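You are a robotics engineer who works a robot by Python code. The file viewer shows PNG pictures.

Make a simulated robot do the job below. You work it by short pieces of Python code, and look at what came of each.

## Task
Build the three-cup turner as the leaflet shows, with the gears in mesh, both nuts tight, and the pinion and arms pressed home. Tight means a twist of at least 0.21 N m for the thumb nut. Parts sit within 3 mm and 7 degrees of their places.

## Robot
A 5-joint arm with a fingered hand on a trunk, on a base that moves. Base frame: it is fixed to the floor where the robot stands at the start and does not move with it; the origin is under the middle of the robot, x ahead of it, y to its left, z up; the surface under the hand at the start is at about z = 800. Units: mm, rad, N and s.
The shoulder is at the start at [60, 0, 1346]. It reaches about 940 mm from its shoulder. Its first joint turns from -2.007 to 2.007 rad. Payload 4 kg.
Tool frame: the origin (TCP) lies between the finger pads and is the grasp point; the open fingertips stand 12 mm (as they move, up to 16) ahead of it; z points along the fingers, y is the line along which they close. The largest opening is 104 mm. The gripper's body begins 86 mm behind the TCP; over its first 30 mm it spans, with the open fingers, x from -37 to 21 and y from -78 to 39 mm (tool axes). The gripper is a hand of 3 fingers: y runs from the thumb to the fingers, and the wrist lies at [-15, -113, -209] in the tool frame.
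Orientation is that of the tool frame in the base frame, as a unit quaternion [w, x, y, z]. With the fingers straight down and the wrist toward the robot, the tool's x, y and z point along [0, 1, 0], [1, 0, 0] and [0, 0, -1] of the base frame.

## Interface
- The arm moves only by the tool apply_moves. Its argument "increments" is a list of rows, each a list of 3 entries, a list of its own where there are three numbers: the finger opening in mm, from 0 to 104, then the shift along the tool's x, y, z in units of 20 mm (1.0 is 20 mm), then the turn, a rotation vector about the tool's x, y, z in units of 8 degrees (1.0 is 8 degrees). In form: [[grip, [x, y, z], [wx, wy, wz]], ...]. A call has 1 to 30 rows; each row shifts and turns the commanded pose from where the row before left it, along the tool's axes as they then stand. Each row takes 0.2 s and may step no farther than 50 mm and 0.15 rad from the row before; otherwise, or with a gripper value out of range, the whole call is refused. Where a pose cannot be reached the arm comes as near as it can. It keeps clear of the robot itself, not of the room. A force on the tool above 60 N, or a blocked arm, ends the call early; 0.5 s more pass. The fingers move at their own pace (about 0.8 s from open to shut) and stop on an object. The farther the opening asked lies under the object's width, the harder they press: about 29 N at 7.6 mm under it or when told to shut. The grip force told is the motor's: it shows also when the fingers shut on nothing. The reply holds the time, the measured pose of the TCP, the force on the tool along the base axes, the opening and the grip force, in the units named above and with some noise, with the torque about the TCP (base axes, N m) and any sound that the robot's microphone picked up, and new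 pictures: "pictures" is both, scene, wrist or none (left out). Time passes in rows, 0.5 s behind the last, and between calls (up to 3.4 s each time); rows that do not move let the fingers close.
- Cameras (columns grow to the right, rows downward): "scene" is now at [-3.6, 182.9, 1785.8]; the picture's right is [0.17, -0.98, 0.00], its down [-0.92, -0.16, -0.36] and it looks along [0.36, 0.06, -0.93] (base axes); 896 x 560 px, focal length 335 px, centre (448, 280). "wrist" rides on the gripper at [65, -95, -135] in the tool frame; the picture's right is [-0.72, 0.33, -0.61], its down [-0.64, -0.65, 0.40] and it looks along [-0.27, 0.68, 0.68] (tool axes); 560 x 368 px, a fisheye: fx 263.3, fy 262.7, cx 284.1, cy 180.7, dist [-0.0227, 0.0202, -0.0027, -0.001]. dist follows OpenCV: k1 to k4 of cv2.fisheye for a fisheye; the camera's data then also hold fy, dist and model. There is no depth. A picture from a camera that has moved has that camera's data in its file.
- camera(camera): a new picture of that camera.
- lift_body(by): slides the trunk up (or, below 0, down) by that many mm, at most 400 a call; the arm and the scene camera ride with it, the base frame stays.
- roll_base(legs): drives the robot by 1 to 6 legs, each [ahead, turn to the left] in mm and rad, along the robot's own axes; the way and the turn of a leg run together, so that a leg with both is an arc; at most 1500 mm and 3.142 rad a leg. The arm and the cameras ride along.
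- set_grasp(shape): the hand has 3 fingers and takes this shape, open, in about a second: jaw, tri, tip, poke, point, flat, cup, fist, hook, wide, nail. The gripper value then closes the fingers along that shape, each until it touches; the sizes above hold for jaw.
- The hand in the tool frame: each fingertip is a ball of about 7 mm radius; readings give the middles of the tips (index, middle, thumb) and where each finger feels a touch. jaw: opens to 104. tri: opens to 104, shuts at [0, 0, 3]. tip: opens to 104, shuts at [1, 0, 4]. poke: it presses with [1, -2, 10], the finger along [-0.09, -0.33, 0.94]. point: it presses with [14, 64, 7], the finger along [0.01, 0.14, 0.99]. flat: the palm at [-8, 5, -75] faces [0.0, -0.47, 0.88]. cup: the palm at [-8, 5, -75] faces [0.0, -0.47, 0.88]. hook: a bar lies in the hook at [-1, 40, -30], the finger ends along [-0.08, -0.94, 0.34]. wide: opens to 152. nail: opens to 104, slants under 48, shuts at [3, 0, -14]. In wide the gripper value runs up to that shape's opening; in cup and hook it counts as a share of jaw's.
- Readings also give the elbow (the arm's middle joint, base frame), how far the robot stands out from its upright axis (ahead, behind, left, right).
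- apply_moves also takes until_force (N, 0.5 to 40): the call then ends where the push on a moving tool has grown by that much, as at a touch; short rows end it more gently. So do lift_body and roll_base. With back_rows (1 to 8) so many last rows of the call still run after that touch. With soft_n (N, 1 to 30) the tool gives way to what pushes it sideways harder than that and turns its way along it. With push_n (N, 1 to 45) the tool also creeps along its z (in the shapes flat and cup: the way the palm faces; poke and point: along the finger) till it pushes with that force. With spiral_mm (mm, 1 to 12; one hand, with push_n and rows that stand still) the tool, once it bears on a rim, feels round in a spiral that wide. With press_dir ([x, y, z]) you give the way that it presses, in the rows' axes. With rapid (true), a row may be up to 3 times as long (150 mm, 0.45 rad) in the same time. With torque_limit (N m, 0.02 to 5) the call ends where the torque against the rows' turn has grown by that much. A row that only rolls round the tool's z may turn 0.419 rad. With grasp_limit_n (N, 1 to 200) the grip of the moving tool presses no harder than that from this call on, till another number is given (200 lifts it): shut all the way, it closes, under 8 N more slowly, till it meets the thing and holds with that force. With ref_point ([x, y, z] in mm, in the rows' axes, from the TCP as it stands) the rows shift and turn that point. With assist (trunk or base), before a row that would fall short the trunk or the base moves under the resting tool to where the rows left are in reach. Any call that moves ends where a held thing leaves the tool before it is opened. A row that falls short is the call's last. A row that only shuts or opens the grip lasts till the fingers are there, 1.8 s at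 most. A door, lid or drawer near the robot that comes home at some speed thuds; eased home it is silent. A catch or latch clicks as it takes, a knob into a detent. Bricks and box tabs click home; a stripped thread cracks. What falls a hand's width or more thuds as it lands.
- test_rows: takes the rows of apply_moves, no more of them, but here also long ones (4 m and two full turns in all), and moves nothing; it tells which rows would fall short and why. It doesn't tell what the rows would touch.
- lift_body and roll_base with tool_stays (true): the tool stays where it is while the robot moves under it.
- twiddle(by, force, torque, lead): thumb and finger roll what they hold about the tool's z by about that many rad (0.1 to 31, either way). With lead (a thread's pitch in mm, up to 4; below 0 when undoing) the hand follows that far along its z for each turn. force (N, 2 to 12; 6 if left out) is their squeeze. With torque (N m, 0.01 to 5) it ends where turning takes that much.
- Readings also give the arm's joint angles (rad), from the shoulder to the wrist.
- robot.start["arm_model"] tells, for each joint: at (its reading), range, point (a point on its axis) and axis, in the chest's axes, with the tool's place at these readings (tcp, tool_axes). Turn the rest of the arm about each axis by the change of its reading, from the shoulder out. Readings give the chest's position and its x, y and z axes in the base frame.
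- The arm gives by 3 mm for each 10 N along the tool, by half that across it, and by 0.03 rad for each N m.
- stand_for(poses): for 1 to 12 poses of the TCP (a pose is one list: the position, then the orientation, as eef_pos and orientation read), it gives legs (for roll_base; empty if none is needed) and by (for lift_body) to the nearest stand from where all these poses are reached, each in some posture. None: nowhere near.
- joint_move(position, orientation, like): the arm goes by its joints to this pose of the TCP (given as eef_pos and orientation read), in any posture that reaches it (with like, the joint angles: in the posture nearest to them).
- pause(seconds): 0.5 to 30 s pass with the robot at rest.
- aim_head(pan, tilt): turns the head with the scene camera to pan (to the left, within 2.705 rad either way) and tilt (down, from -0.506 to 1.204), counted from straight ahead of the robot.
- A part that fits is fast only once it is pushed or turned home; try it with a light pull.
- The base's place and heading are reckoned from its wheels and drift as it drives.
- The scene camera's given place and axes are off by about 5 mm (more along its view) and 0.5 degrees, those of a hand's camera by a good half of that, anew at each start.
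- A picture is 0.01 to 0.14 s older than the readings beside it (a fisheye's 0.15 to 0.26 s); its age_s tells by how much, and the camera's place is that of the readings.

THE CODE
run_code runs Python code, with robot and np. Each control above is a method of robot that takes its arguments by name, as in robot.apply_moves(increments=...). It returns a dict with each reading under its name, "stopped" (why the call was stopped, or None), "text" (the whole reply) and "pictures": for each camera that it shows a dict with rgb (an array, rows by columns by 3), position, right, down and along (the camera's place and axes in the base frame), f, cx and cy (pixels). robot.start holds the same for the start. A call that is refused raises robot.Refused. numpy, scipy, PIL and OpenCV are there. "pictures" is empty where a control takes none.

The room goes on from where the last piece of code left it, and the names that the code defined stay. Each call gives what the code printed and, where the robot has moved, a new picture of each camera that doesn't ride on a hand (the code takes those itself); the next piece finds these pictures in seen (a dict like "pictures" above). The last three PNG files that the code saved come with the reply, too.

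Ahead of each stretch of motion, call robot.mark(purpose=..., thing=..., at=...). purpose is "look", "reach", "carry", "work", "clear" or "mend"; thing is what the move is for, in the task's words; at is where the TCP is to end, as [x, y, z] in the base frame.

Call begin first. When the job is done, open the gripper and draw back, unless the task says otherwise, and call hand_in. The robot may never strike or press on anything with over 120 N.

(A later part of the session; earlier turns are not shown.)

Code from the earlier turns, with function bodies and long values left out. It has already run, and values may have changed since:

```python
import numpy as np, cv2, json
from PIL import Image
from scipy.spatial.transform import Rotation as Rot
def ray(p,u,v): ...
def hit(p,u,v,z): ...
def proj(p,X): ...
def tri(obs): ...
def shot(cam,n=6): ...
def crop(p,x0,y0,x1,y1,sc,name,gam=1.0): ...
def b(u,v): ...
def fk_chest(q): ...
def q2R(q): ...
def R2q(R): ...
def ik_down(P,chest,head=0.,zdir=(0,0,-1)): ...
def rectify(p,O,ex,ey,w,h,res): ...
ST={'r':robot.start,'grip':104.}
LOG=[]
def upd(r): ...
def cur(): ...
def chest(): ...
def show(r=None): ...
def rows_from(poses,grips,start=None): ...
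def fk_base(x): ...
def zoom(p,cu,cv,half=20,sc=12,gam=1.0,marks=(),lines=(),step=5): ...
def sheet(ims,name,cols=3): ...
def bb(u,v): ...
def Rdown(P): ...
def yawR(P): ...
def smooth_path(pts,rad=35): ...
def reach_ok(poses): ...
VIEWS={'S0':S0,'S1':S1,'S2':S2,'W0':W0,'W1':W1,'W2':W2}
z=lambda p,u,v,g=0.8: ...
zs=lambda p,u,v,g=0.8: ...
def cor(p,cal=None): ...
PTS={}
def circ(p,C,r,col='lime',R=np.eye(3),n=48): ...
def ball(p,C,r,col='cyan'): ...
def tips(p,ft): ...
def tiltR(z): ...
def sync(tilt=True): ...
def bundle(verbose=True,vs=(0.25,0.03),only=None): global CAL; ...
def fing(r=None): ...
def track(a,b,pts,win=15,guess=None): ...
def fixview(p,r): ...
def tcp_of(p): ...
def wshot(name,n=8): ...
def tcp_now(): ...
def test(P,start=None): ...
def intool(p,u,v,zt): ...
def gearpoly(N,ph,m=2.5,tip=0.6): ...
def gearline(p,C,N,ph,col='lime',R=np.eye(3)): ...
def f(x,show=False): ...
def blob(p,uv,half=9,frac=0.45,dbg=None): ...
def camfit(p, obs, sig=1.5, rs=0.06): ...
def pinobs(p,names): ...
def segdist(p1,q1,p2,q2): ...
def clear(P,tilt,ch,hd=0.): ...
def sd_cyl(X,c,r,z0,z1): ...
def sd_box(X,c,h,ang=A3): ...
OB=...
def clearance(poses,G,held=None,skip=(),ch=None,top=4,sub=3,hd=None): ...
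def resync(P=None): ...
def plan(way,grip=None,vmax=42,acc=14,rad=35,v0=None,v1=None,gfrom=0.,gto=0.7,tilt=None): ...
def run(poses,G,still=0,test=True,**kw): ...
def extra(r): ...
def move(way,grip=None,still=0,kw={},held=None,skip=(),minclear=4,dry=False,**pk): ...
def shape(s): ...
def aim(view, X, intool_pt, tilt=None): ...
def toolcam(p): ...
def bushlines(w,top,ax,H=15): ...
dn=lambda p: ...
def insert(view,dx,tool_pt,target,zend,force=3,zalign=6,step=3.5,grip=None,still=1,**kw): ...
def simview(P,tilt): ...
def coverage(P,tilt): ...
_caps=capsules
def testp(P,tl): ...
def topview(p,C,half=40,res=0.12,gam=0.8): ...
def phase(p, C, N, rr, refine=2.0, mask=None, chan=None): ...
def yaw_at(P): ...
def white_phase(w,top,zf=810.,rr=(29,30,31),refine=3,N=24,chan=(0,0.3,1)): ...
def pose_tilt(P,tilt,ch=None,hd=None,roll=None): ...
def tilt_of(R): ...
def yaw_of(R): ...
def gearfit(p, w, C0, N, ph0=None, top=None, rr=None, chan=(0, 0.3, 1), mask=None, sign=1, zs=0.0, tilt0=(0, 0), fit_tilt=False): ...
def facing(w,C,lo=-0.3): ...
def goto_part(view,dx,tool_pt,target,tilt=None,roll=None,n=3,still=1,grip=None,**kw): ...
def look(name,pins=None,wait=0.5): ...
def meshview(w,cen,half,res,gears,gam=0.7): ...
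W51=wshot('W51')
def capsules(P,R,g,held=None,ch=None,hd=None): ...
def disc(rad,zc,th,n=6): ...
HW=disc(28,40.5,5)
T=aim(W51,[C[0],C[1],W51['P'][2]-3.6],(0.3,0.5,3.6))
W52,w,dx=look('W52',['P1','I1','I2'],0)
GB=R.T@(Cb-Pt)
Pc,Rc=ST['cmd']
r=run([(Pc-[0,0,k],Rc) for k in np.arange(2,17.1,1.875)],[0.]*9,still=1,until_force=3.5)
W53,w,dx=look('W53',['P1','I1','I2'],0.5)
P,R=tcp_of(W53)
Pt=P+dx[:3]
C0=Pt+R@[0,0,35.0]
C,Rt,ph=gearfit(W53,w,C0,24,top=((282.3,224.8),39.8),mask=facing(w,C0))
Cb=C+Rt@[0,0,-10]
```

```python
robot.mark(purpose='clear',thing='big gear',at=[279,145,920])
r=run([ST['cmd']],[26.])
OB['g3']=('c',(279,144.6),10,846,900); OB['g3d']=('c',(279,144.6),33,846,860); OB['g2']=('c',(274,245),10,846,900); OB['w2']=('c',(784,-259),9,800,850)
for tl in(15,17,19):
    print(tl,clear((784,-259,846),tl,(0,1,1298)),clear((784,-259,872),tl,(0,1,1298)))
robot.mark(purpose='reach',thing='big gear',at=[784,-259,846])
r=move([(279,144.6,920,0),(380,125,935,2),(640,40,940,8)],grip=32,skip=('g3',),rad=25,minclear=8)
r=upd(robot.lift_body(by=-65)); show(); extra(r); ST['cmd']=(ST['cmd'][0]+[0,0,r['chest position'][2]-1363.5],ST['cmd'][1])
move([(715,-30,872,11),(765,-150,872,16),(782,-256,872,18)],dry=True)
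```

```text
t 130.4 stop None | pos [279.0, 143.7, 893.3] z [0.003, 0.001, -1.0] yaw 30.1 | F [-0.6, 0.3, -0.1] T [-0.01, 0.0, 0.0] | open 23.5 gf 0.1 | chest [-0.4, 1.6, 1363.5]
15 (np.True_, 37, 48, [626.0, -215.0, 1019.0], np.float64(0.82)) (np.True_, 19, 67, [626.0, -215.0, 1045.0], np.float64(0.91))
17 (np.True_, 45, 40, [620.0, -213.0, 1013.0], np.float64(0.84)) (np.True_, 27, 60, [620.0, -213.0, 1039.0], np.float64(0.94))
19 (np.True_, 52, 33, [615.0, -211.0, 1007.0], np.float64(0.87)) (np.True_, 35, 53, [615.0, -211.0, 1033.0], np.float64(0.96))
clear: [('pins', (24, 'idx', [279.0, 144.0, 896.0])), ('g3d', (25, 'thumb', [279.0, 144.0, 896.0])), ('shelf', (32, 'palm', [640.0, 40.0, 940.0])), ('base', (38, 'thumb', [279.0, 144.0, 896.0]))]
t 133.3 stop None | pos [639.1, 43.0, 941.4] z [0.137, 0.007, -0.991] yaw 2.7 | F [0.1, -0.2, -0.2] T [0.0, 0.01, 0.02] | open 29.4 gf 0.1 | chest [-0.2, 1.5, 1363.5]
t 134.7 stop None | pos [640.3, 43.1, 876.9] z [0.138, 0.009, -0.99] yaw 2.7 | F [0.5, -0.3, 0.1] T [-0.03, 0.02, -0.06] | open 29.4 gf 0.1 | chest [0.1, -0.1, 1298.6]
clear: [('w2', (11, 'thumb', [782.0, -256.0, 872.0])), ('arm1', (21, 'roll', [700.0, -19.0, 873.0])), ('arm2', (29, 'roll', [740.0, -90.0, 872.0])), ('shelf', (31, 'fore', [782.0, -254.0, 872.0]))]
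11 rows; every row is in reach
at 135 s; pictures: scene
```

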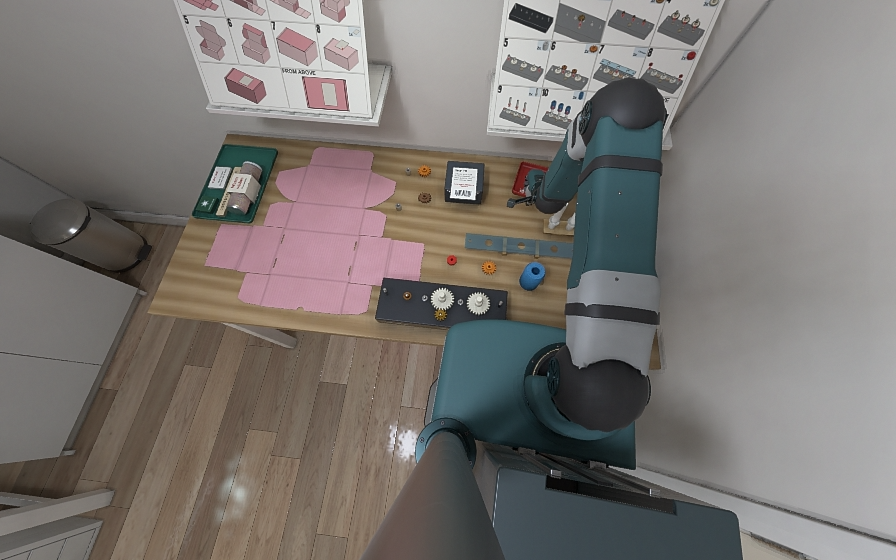

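```python
r=move([(728,-15,874,9),(770,-150,873,15),(782,-256,873,17)],still=3,minclear=8,vmax=34); fing()
W54=wshot('W54'); crop(W54,0,0,560,368,2,'b.png',0.6); sheet([zoom(W54,245,245,55,10,0.6)],'a.png')
```

```text
clear: [('w2', (12, 'thumb', [782.0, -256.0, 873.0])), ('shelf', (27, 'fore', [782.0, -256.0, 873.0])), ('arm1', (33, 'roll', [703.0, -1.0, 874.0])), ('tray', (41, 'thumb', [725.0, -24.0, 874.0]))]
t 137.9 stop None | pos [785.3, -253.2, 872.4] z [0.275, -0.098, -0.956] yaw -20.6 | F [-0.7, 0.4, 0.5] T [0.03, -0.03, 0.02] | open 29.5 gf 0.0 | chest [0.2, -0.1, 1298.6]
tips [[9.5, 24.0, 4.2], [-8.5, 23.1, 3.3], [0.2, -22.8, 3.2]] touch None meanF [-0.2, -0.2, 0.04]
at 138 s; pictures: scene, b.png, a.png
```

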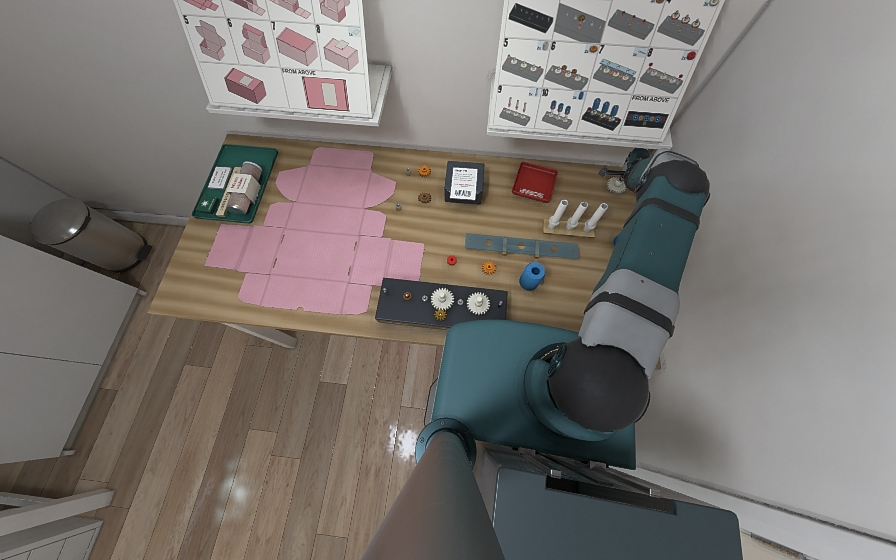

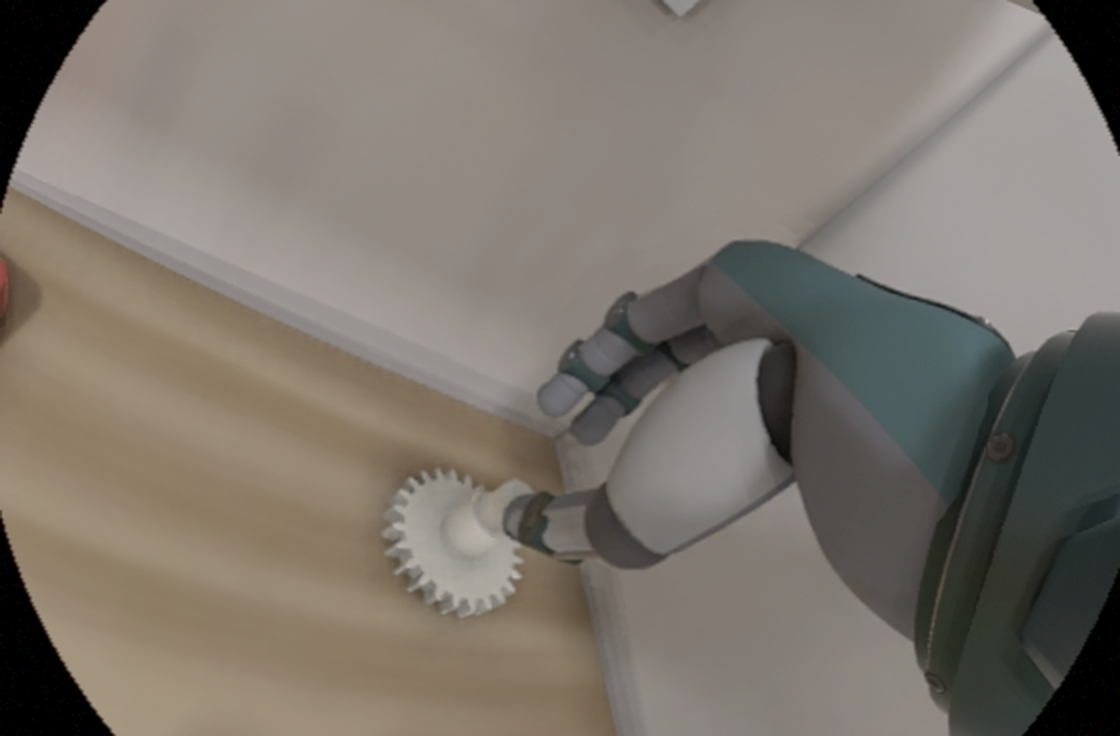

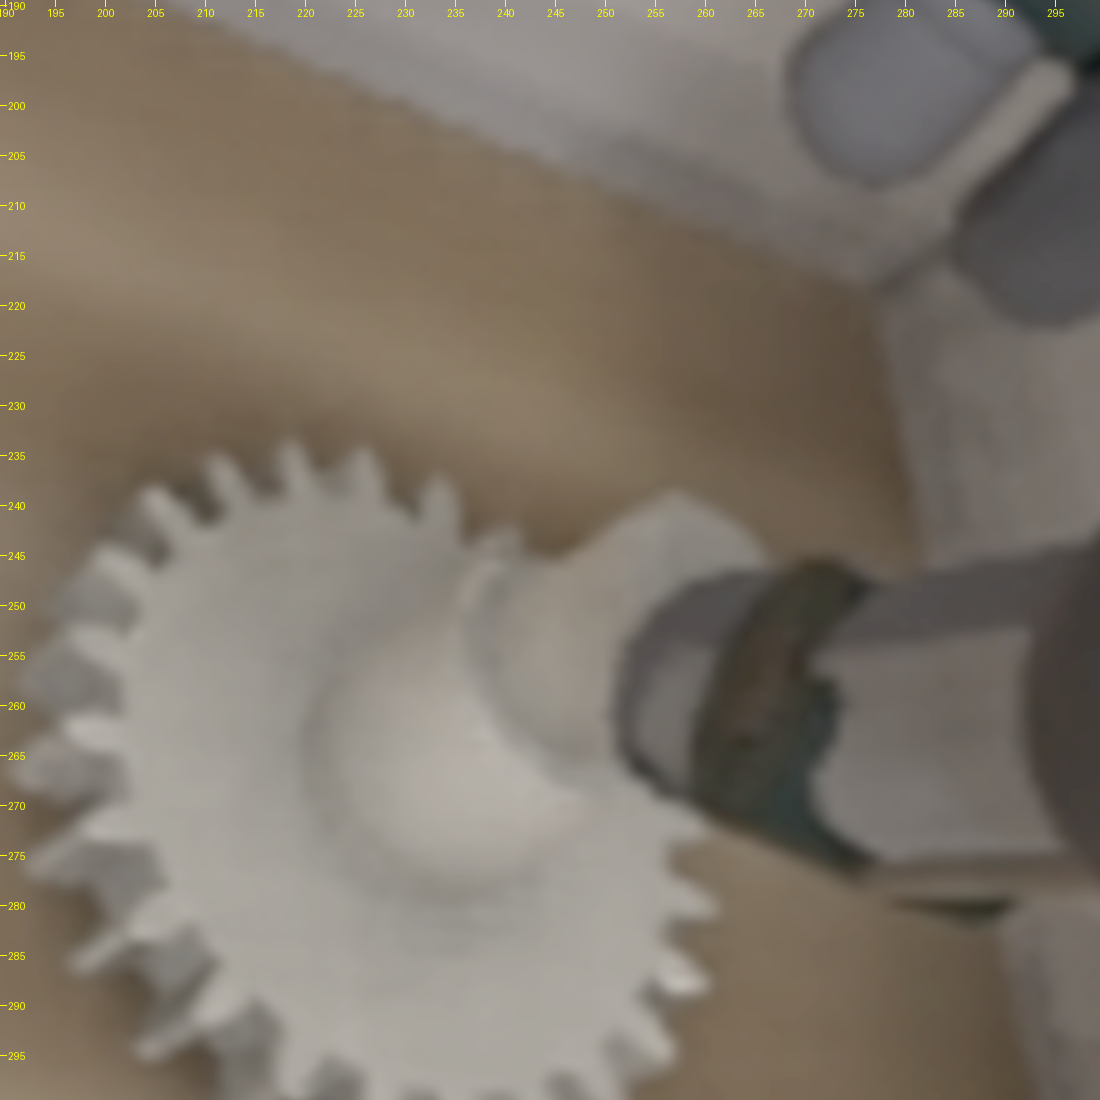

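```python
w=cor(W54); C0=hit(w,229,267,810)
C,_,ph=gearfit(W54,w,C0,24,mask=facing(w,C0,-0.4)); print('at P1:',(ph+yaw_at(PTS['P1'])-yaw_at(C))%15)
T=aim(W54,[C[0],C[1],841.3],(0.3,0.2,3.6),tilt=14); print(T)
r=move([(T[0],T[1],T[2]+14,16),(T[0],T[1],T[2],14)],grip=24,vmax=12,acc=6,still=3,skip=('w2',),rad=10); fing()
W55=wshot('W55'); w=cor(W55); C,_,ph=gearfit(W55,w,C,24,mask=facing(w,C0,-0.3)); print(W55['R'].T@(np.array([C[0],C[1],841.3])-W55['P']))
sheet([zoom(W55,255,240,48,10,0.6,marks=[proj(w,[C[0],C[1],849.8])],lines=[gearline(w,C,24,np.radians(ph),'blue')])],'a.png')
```

```text
gear centre [ 782.49 -256.48] z 810.0 tilt deg [0. 0.] phase 7.6 amp 15.5
at P1: 9.975631166818815
[ 778.23 -259.3   845.29]
clear: [('shelf', (27, 'fore', [782.0, -256.0, 872.0])), ('wallR', (51, 'palm', [778.0, -259.0, 845.0])), ('arm3', (51, 'fore', [778.0, -259.0, 845.0])), ('wallF', (54, 'idx', [782.0, -256.0, 872.0]))]
t 139.6 stop None | pos [780.3, -256.5, 844.8] z [0.226, -0.085, -0.971] yaw -20.5 | F [0.6, -0.5, -0.3] T [0.04, -0.02, -0.02] | open 26.0 gf 0.1 | chest [0.2, -0.1, 1298.6]
tips [[9.6, 19.4, 3.8], [-9.2, 19.6, 3.9], [-0.2, -20.1, 2.6]] touch None meanF [0.0, -0.28, -0.04]
gear centre [ 782.09 -256.65] z 810.0 tilt deg [0. 0.] phase 7.8 amp 13.8
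[0.32 0.88 3.84]
at 140 s; pictures: scene, a.png
```

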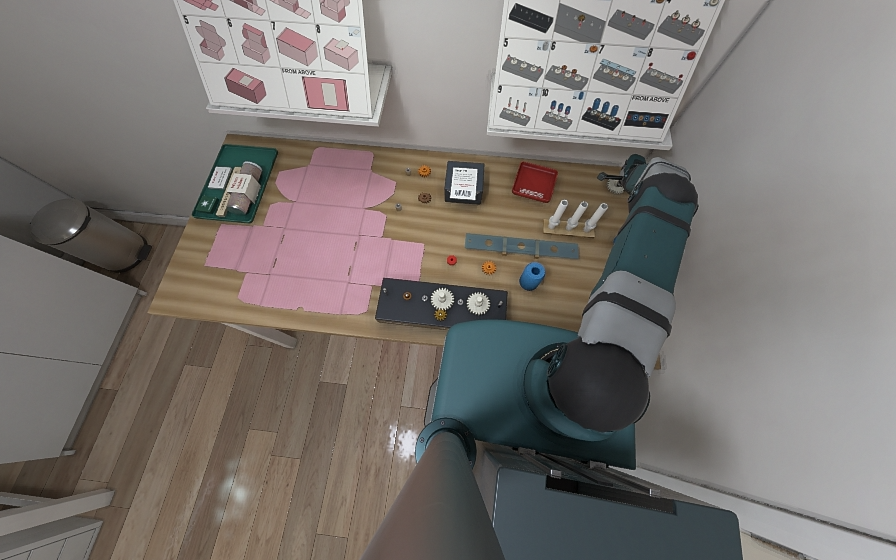

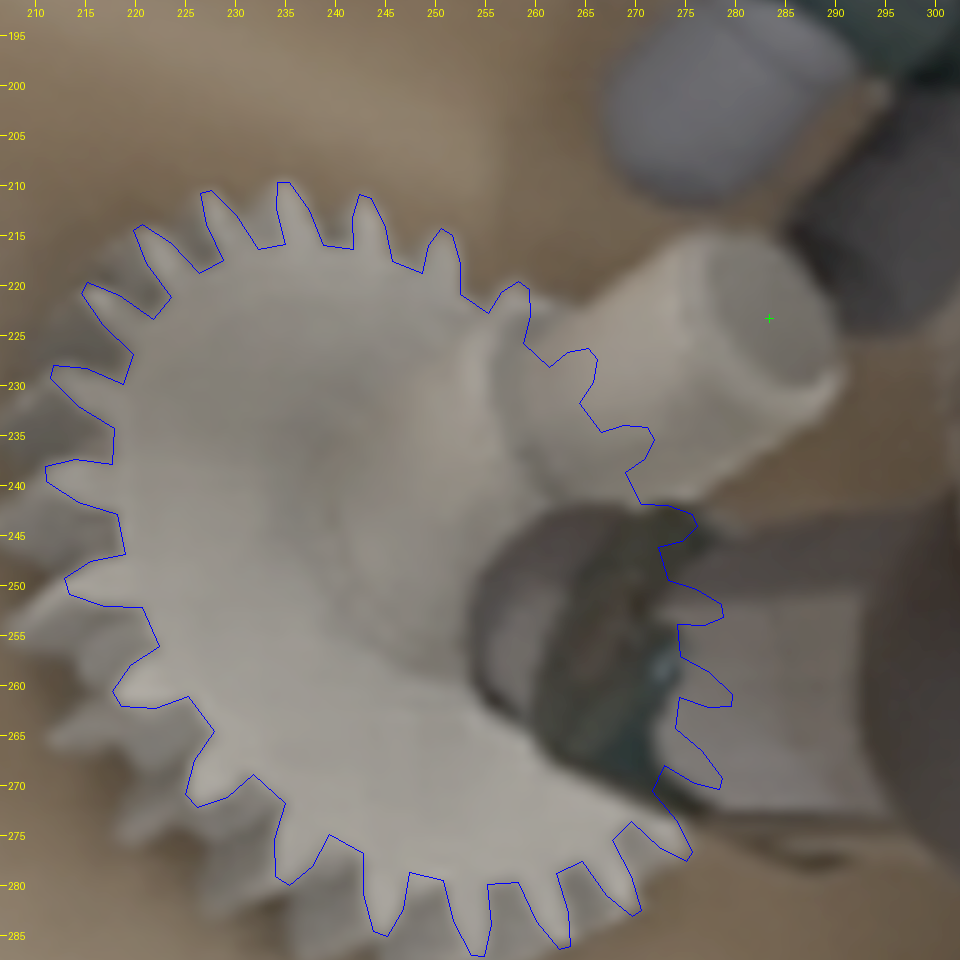

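```python
r=run([ST['cmd']],[0.],still=1,grasp_limit_n=5); fing()
assert r['gripper_force']>2.5
del OB['w2']; robot.mark(purpose='carry',thing='big gear',at=[268,345,894])
T=ST['cmd'][0]
r=run([(T+[0,0,k],pose_tilt(T,14)) for k in(4,10,16)],[0.]*3,still=1); fing()
W56=wshot('W56'); sheet([zoom(W56,255,240,48,10,0.6)],'a.png')
Rt_=Rot.from_euler('x',14,degrees=True).as_matrix(); HW14=[(tuple(Rt_@a_),tuple(Rt_@b_),t_) for a_,b_,t_ in HW]; print(HW14[0])
way=[(772,-160,868,13),(742,-40,882,10),(680,50,905,10),(500,180,940,14),(330,320,940,14),(266.5,344,919,14)]
move(way,held=HW14,dry=True,rad=40,vmax=38,acc=11)
```

```text
t 141.0 stop None | pos [780.2, -256.5, 844.7] z [0.226, -0.085, -0.971] yaw -20.5 | F [-0.2, 0.9, 0.1] T [-0.05, 0.02, -0.01] | open 6.1 gf 3.2 | chest [0.2, -0.1, 1298.6]
tips [[8.8, 9.4, 4.0], [-7.9, 10.4, 3.7], [0.5, -13.6, 3.3]] touch [[5.6, 5.3, 2.4], [-4.7, 5.2, 3.6], [-0.9, -6.9, 5.6]] meanF [0.17, -0.06, 0.23]
t 142.3 stop None | pos [780.9, -255.5, 860.5] z [0.226, -0.085, -0.971] yaw -20.5 | F [0.8, -0.3, 0.0] T [0.05, 0.04, -0.03] | open 5.9 gf 4.7 | chest [0.3, -0.1, 1298.6]
tips [[9.1, 9.1, 3.7], [-8.7, 10.5, 4.5], [0.5, -13.6, 3.3]] touch [[5.3, 6.3, 3.0], [-4.9, 6.0, 3.9], [0.0, -6.8, 4.2]] meanF None
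((np.float64(27.999999999999996), np.float64(-9.797836771786542), np.float64(39.296976914177854)), (np.float64(-27.999999999999996), np.float64(-9.797836771786542), np.float64(39.296976914177854)), 5)
clear: [('pins', (10, 'held', [267.0, 344.0, 919.0])), ('bushes', (10, 'held', [267.0, 344.0, 919.0])), ('tray', (17, 'held', [746.0, -60.0, 880.0])), ('shelf', (20, 'roll', [753.0, -83.0, 877.0]))]
26 rows; would fall short: row 25, 26 (row 25: the arm would meet the robot's body; short by 15.0 mm and 0.035 rad; the last pose is in reach with the trunk moved by 50.0 mm; with assist the robot looks for a place from which the rows are in reach)
at 142 s; pictures: scene, a.png
```

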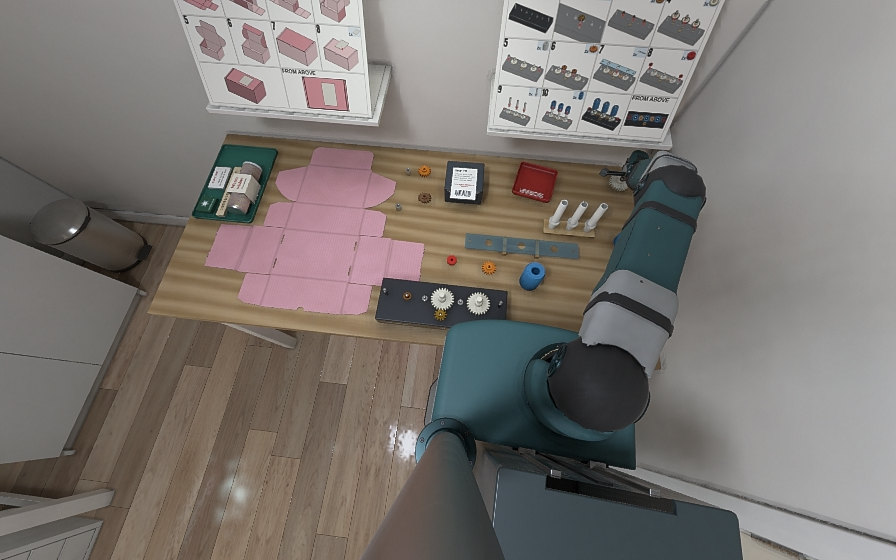

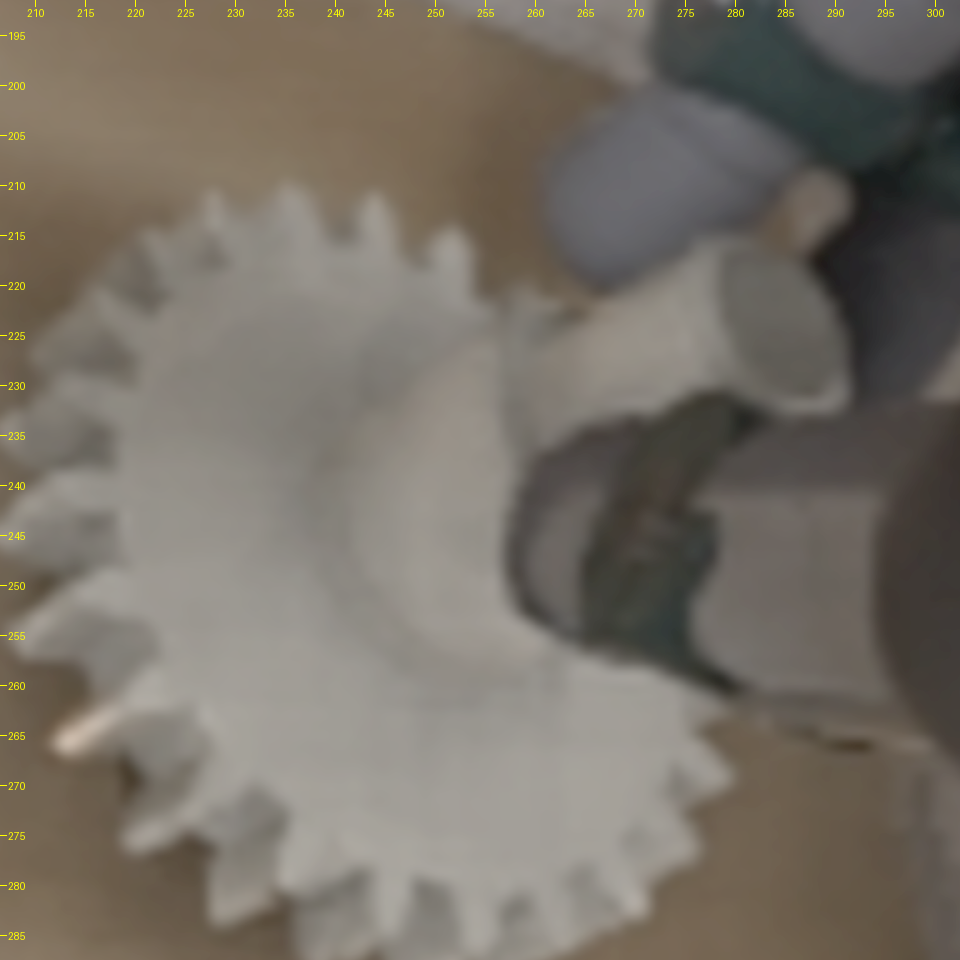

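```python
def trunk(by,**kw):
    c0=ST['r']['chest position'][2]; r=upd(robot.lift_body(by=by,**kw)); show(); extra(r)
    if not kw.get('tool_stays'): ST['cmd']=(ST['cmd'][0]+[0,0,r['chest position'][2]-c0],ST['cmd'][1])
    else: resync()
    return r
r=move([(772,-160,868,13),(742,-40,882,10),(670,45,884,11),(575,120,880,14)],held=HW14,rad=40,vmax=36,acc=11,minclear=10)
assert clearance([(ST['cmd'][0]+[0,0,k],ST['cmd'][1]) for k in(40,80,112)],[0]*3,HW14)>15
trunk(112)
r=move([(400,275,965,14),(266.5,344,921,14)],held=HW14,rad=60,vmax=38,acc=11,still=3); fing()
W57,w,dx=look('W57',['I1','I2'],0)
crop(W57,120,60,420,368,4,'a.png',0.8)
```

```text
clear: [('tray', (16, 'held', [744.0, -57.0, 880.0])), ('shelf', (21, 'roll', [754.0, -90.0, 876.0])), ('plate', (31, 'held', [575.0, 120.0, 880.0])), ('labelbox', (34, 'held', [575.0, 120.0, 880.0]))]
t 145.9 stop None | pos [573.5, 122.1, 880.0] z [0.236, 0.048, -0.971] yaw 11.9 | F [0.5, 0.2, -0.9] T [-0.04, 0.01, 0.01] | open 5.1 gf 5.1 | chest [0.2, 0.1, 1298.6]
clear: [('labelbox', (34, 'held', [575.0, 120.0, 907.0])), ('plate', (40, 'held', [575.0, 120.0, 893.0])), ('shelf', (60, 'palm', [575.0, 120.0, 992.0])), ('tray', (87, 'held', [575.0, 120.0, 893.0]))]
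t 147.8 stop None | pos [573.8, 122.6, 990.8] z [0.235, 0.047, -0.971] yaw 11.9 | F [-0.6, 0.3, 0.8] T [0.01, 0.01, -0.02] | open 5.7 gf 4.9 | chest [-0.6, -0.3, 1410.7]
clear: [('pins', (12, 'held', [266.0, 344.0, 921.0])), ('bushes', (12, 'held', [266.0, 344.0, 921.0])), ('SL', (23, 'held', [266.0, 344.0, 921.0])), ('base', (28, 'held', [266.0, 344.0, 921.0]))]
t 151.3 stop None | pos [264.8, 342.7, 919.8] z [0.133, 0.207, -0.969] yaw 57.1 | F [-0.2, 0.7, 0.2] T [0.02, 0.04, 0.02] | open 7.3 gf 5.2 | chest [-0.8, -0.1, 1410.8]
tips [[9.1, 9.1, 3.7], [-8.5, 10.1, 4.6], [0.4, -12.2, 2.8]] touch [[6.3, 6.1, 2.9], [-4.9, 7.2, 2.9], [-0.9, -6.6, 4.1]] meanF [-0.07, -0.09, -0.37]
I1 [250.02 317.56] 8.6; cam shift [ 0.67  1.65  0.76  0.01 -0.01  0.01] res px [ 0. -0.]
at 151 s; pictures: scene, a.png
```

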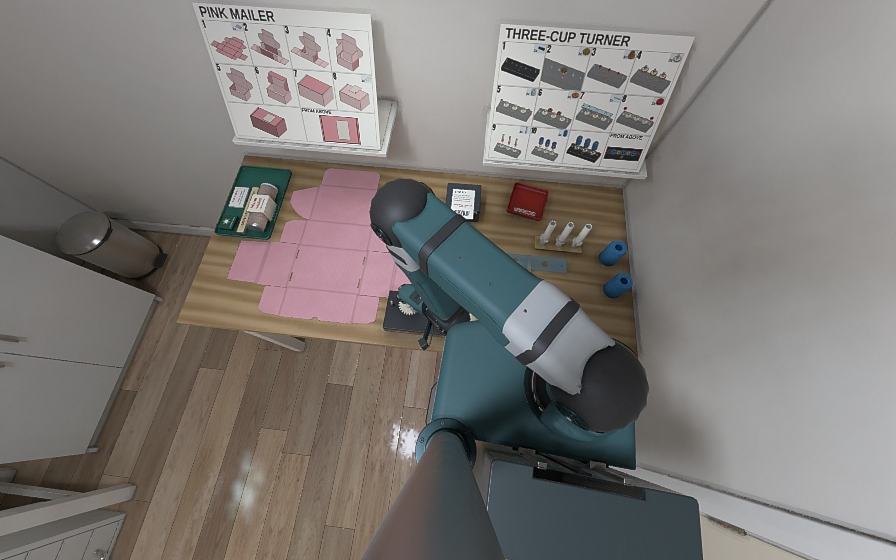

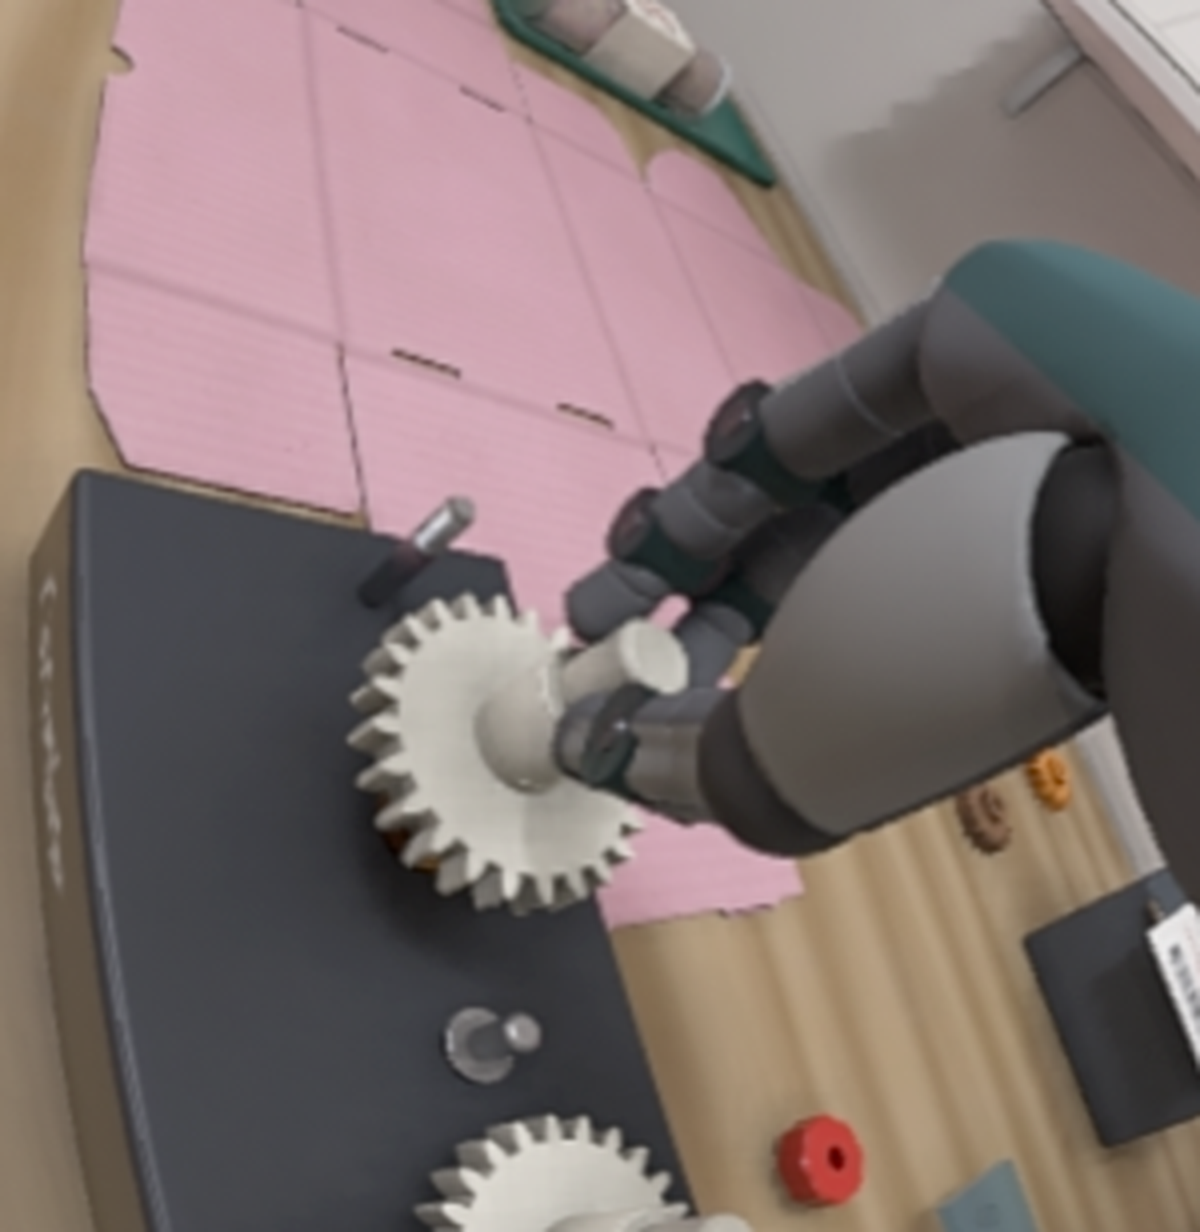

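```python
import inspect
v=VIEWS['W57']
Image.fromarray(v['rgb']).resize((1120,736),Image.LANCZOS).save('a.png')
w,dx=camfit(v,pinobs(v,['I1']))
P,R=tcp_of(v); Pt=P+dx[:3]
print(Pt, proj(w,PTS['SL']))
C0=Pt-[0,0,34.7]
C,Rg,ph=gearfit(v,w,C0,24,top=((283.8,224),39.8),mask=facing(w,C0))
ims=[zoom(v,*proj(w,C),50,8,0.8,lines=[gearline(w,C,24,np.radians(ph),R=Rg),circ(w,C+Rg@[0,0,40],7,'red',Rg)]),zoom(v,*proj(w,PTS['SL']),20,20,0.8,lines=[circ(w,PTS['SL'],3,'red')])]
sheet(ims,'b.png',2)
```

```text
I1 [250.02 317.56] 8.6; cam shift [ 0.67  1.65  0.76  0.01 -0.01  0.01] res px [ 0. -0.]
[265.44 344.51 920.76] [234.35 186.54]
gear centre [268.39 348.65] z 886.1 tilt deg [ 4.35 -3.15] phase 14.2 amp 35.7
at 151 s; pictures: a.png, b.png
```

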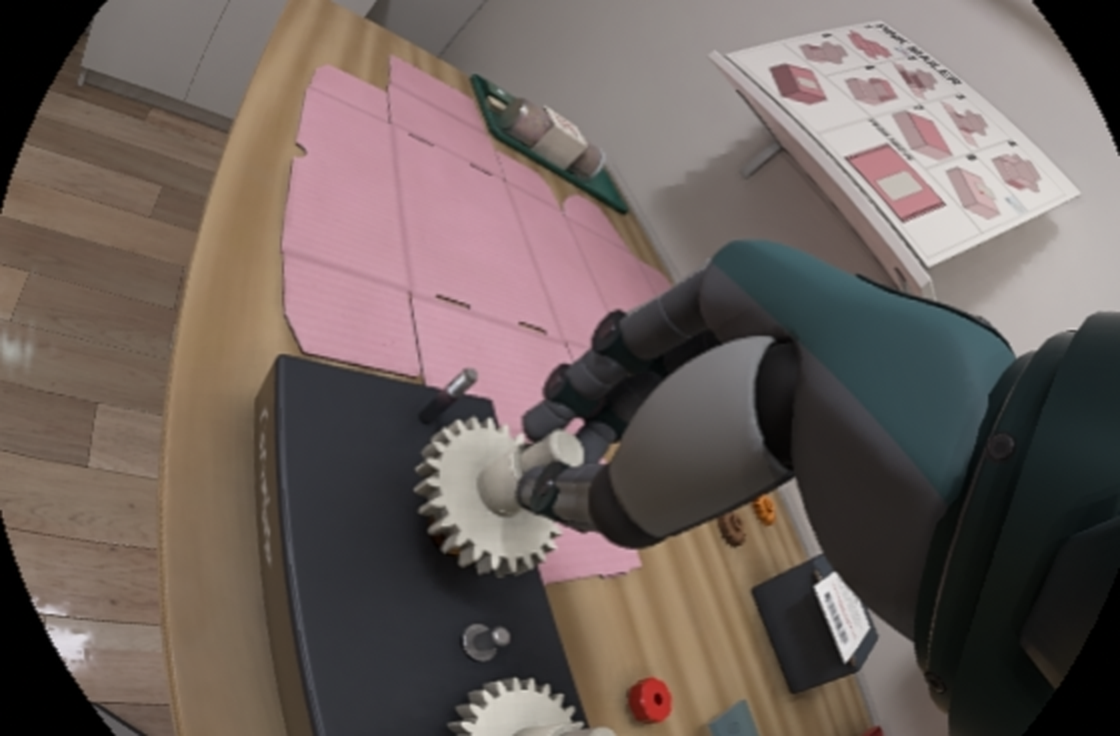

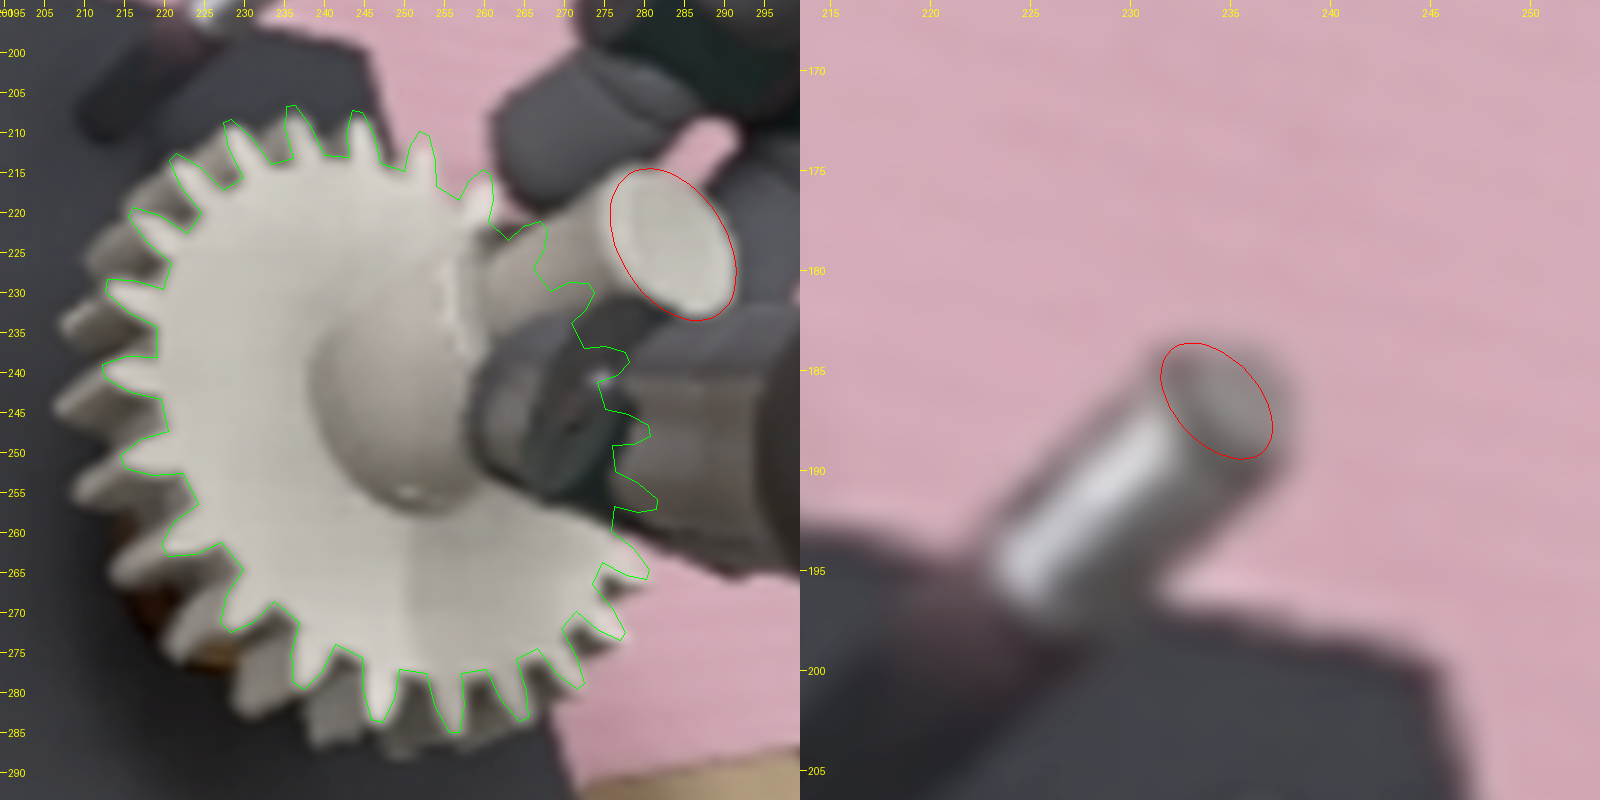

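```python
for k in ['W45','W46','W47','W48','W49','W50','W51','W52','W53','W54','W55','W56','W57']:
    q=VIEWS[k]; print(k,q['r']['clock'],q['P'].round(1),'tilt',round(tilt_of(q['R']),1),'yaw',round(np.degrees(np.arctan2(q['R'][1,1],q['R'][0,1])),1),q['r']['opening'],q['r']['fingertips'])
ks=['W46','W50','W52','W55','W56','W57']
sheet([zoom(VIEWS[k],255,245,55,5,0.8,step=10) for k in ks],'a.png',3)
for l in LOG[-12:]: print(l['clock'],l['eef_pos'],round(tilt_of(q2R(l['orientation'])),1),l['opening'],l['gripper_force'],l['contact_force'])
```

```text
W45 103.9 [271.7 246.5 909.9] tilt 2.6 yaw 46.4 4.2 [[9.8, 10.3, 5.1], [-10.0, 7.1, 2.5], [0.0, -10.4, 2.4]]
W46 105.3 [271.4 242.2 907.9] tilt 2.5 yaw 46.4 2.6 [[9.8, 10.3, 5.1], [-9.3, 6.5, 4.2], [0.3, -11.7, 3.0]]
W47 107.1 [272.  243.8 905.4] tilt 2.5 yaw 46.3 1.5 [[9.8, 10.3, 5.1], [-9.3, 6.5, 4.2], [0.1, -12.0, 3.6]]
W48 108.1 [272.5 241.1 907.4] tilt 2.2 yaw 47.8 1.5 [[9.8, 10.3, 5.1], [-9.3, 6.5, 4.2], [0.1, -12.0, 3.6]]
W49 112.2 [272.9 245.4 894.5] tilt 2.2 yaw 48.0 4.6 [[9.7, 9.9, 4.3], [-9.3, 6.5, 4.2], [0.5, -12.5, 3.0]]
W50 117.1 [ 392.3 -203.5  877.1] tilt 0.1 yaw -33.7 32.3 [[8.2, 22.8, 3.6], [-9.1, 23.3, 4.5], [-0.5, -22.5, 2.9]]
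W51 118.8 [ 388.8 -206.4  845.8] tilt 0.1 yaw -34.3 23.9 [[8.3, 19.0, 4.2], [-9.0, 19.4, 4.0], [0.5, -18.7, 3.6]]
W52 124.8 [280.6 142.5 918. ] tilt 0.1 yaw 29.6 7.6 [[9.3, 10.3, 4.3], [-8.8, 9.5, 4.7], [0.0, -12.8, 2.8]]
W53 128.9 [278.8 143.8 893.6] tilt 0.2 yaw 30.1 6.0 [[9.3, 8.7, 3.1], [-8.8, 9.5, 4.7], [-0.5, -13.5, 2.7]]
W54 137.9 [ 785.2 -253.1  872.5] tilt 17.0 yaw -20.5 29.5 [[9.5, 24.0, 4.2], [-8.5, 23.1, 3.3], [0.2, -22.8, 3.2]]
W55 139.6 [ 780.3 -256.3  844.8] tilt 14.0 yaw -20.5 26.0 [[9.6, 19.4, 3.8], [-9.2, 19.6, 3.9], [-0.2, -20.1, 2.6]]
W56 142.3 [ 780.9 -255.5  860.6] tilt 14.0 yaw -20.5 5.9 [[9.1, 9.1, 3.7], [-8.7, 10.5, 4.5], [0.5, -13.6, 3.3]]
W57 151.3 [264.8 342.9 920. ] tilt 14.3 yaw 57.1 7.3 [[9.1, 9.1, 3.7], [-8.5, 10.1, 4.6], [0.4, -12.2, 2.8]]
128.3 [278.9, 143.6, 893.4] 0.2 6.1 4.2 [0.0, -0.2, 2.2]
128.9 [278.9, 143.7, 893.6] 0.2 6.0 4.2 [0.4, -0.5, 0.6]
130.4 [279.0, 143.7, 893.3] 0.2 23.5 0.1 [-0.6, 0.3, -0.1]
133.3 [639.1, 43.0, 941.4] 7.9 29.4 0.1 [0.1, -0.2, -0.2]
134.7 [640.3, 43.1, 876.9] 7.9 29.4 0.1 [0.5, -0.3, 0.1]
137.9 [785.3, -253.2, 872.4] 17.0 29.5 0.0 [-0.7, 0.4, 0.5]
139.6 [780.3, -256.5, 844.8] 13.9 26.0 0.1 [0.6, -0.5, -0.3]
141.0 [780.2, -256.5, 844.7] 13.9 6.1 3.2 [-0.2, 0.9, 0.1]
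142.3 [780.9, -255.5, 860.5] 13.9 5.9 4.7 [0.8, -0.3, 0.0]
145.9 [573.5, 122.1, 880.0] 14.0 5.1 5.1 [0.5, 0.2, -0.9]
147.8 [573.8, 122.6, 990.8] 13.9 5.7 4.9 [-0.6, 0.3, 0.8]
151.3 [264.8, 342.7, 919.8] 14.2 7.3 5.2 [-0.2, 0.7, 0.2]
at 151 s; pictures: a.png
```

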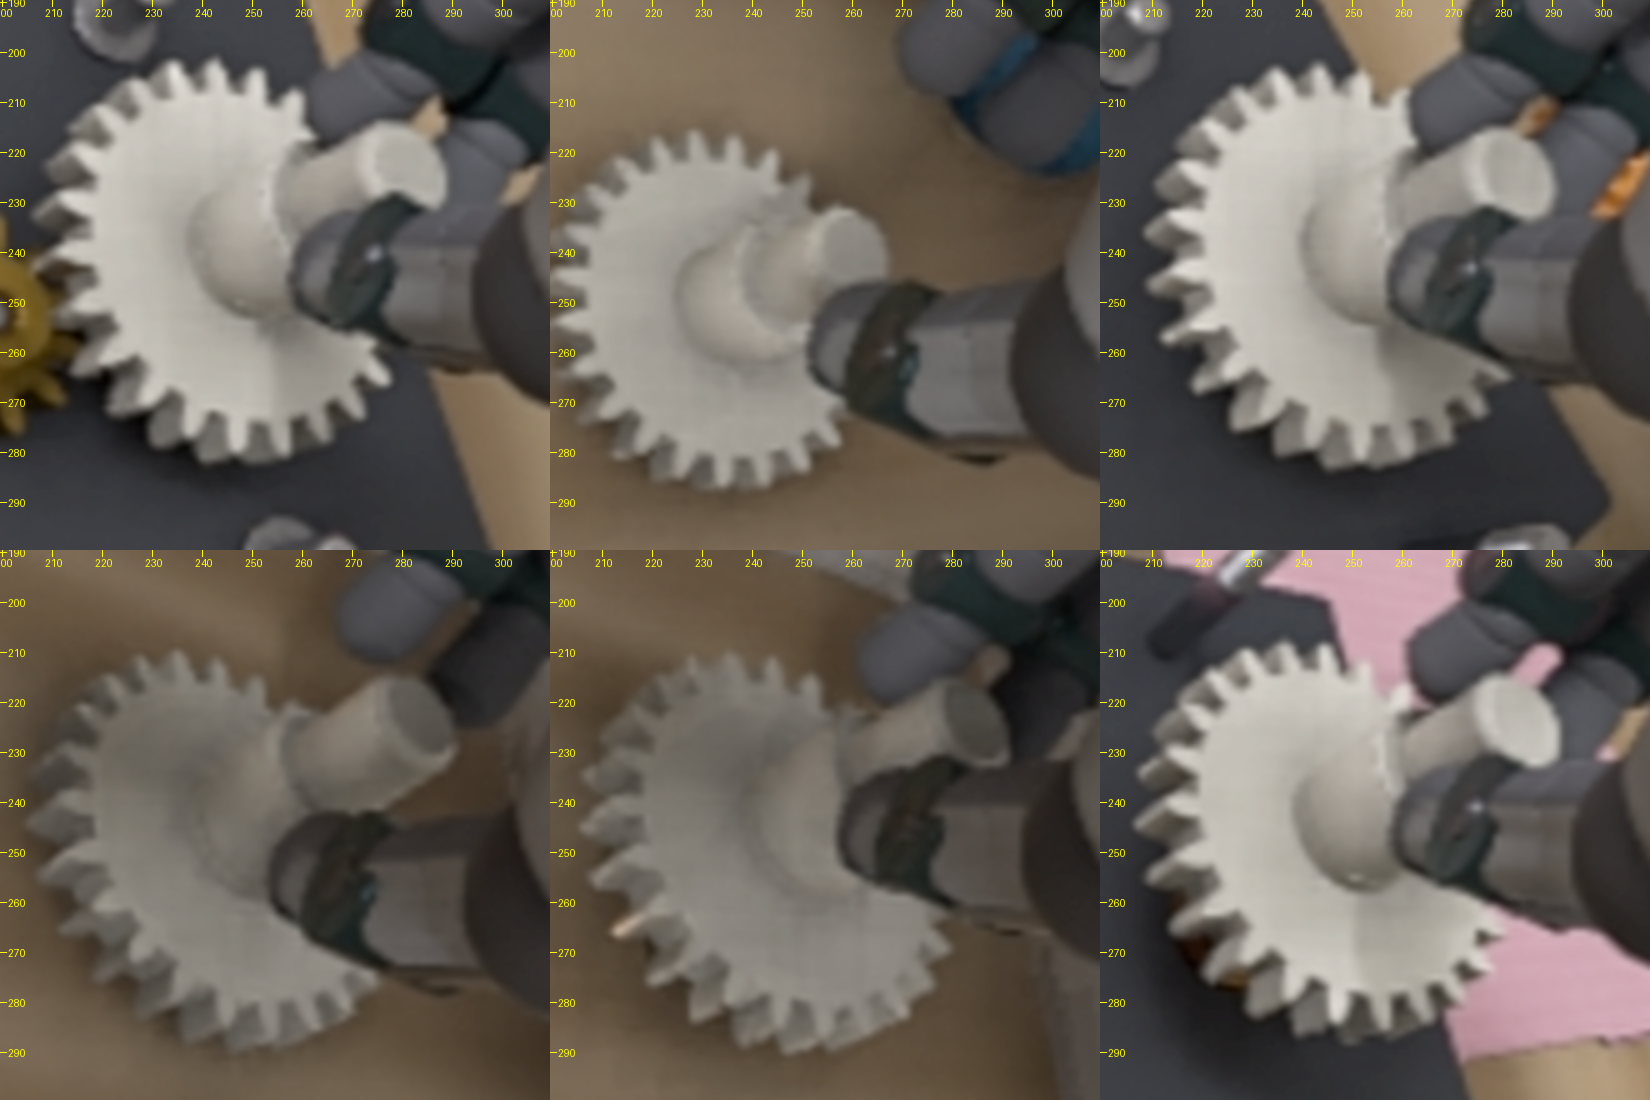

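```python
bottom=C-Rg@[0,0,10]; GB=R.T@(bottom-Pt); print(GB)
GR=R.T@Rg@Rot.from_euler('z',np.radians(ph)).as_matrix()
for tl,ro in [(8.6,0),(8.6,2),(8.6,3)]:
    E=R@pose_tilt(ST['cmd'][0],ST['tilt'],roll=0).T
    G_=E@pose_tilt([265,344,908],tl,roll=ro)@GR
    print(tl,ro,'axis',np.degrees(G_[:2,2]),'phase',np.degrees(np.arctan2(G_[1,0],G_[0,0])))
robot.mark(purpose='carry',thing='white gear onto its bushing',at=[268,345,894])
goto_part(v,dx,GB,[268.6,345.1,864.5],tilt=8.6,roll=2,n=3,still=3,grasp_limit_n=4.5)
v,w,dx=look('W58',['I1'],wait=0); fing()
P,R=tcp_of(v); Pt=P+dx[:3]; print(Pt, Pt+R@GB)
C0=Pt+R@GB+[0,0,10]
sheet([zoom(v,255,245,50,8,0.8,lines=[gearline(w,C0,24,np.radians(12.5)),circ(w,C0+[0,0,40],7,'red')]),zoom(v,*proj(w,PTS['SL']),20,20,0.8,lines=[circ(w,PTS['SL'],3,'red')])],'b.png',2)
```

```text
[-0.27 -5.18 44.76]
8.6 0 axis [-0.22  0.18] phase 14.373215000852515
8.6 2 axis [ 0.98 -0.61] phase 12.812091337568205
8.6 3 axis [ 1.58 -1.01] phase 12.039214844291093
t 152.6 stop None | pos [266.5, 341.6, 909.3] z [0.063, 0.139, -0.988] yaw 54.6 | F [0.0, -0.8, -0.5] T [0.05, 0.0, -0.01] | open 7.3 gf 4.9 | chest [-0.8, -0.2, 1410.8]
I1 [259.64 308.53] 8.8; cam shift [ 0.23  1.13  0.25  0.01 -0.    0.  ] res px [ 0. -0.]
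tips [[9.1, 9.1, 3.7], [-8.5, 10.1, 4.6], [0.4, -12.2, 2.8]] touch [[6.4, 6.6, 3.0], [-5.2, 6.6, 3.1], [-0.2, -5.7, 4.0]] meanF [-0.23, -0.03, -0.26]
[266.66 342.82 909.59] [266.75 344.68 864.56]
at 153 s; pictures: scene, b.png
```

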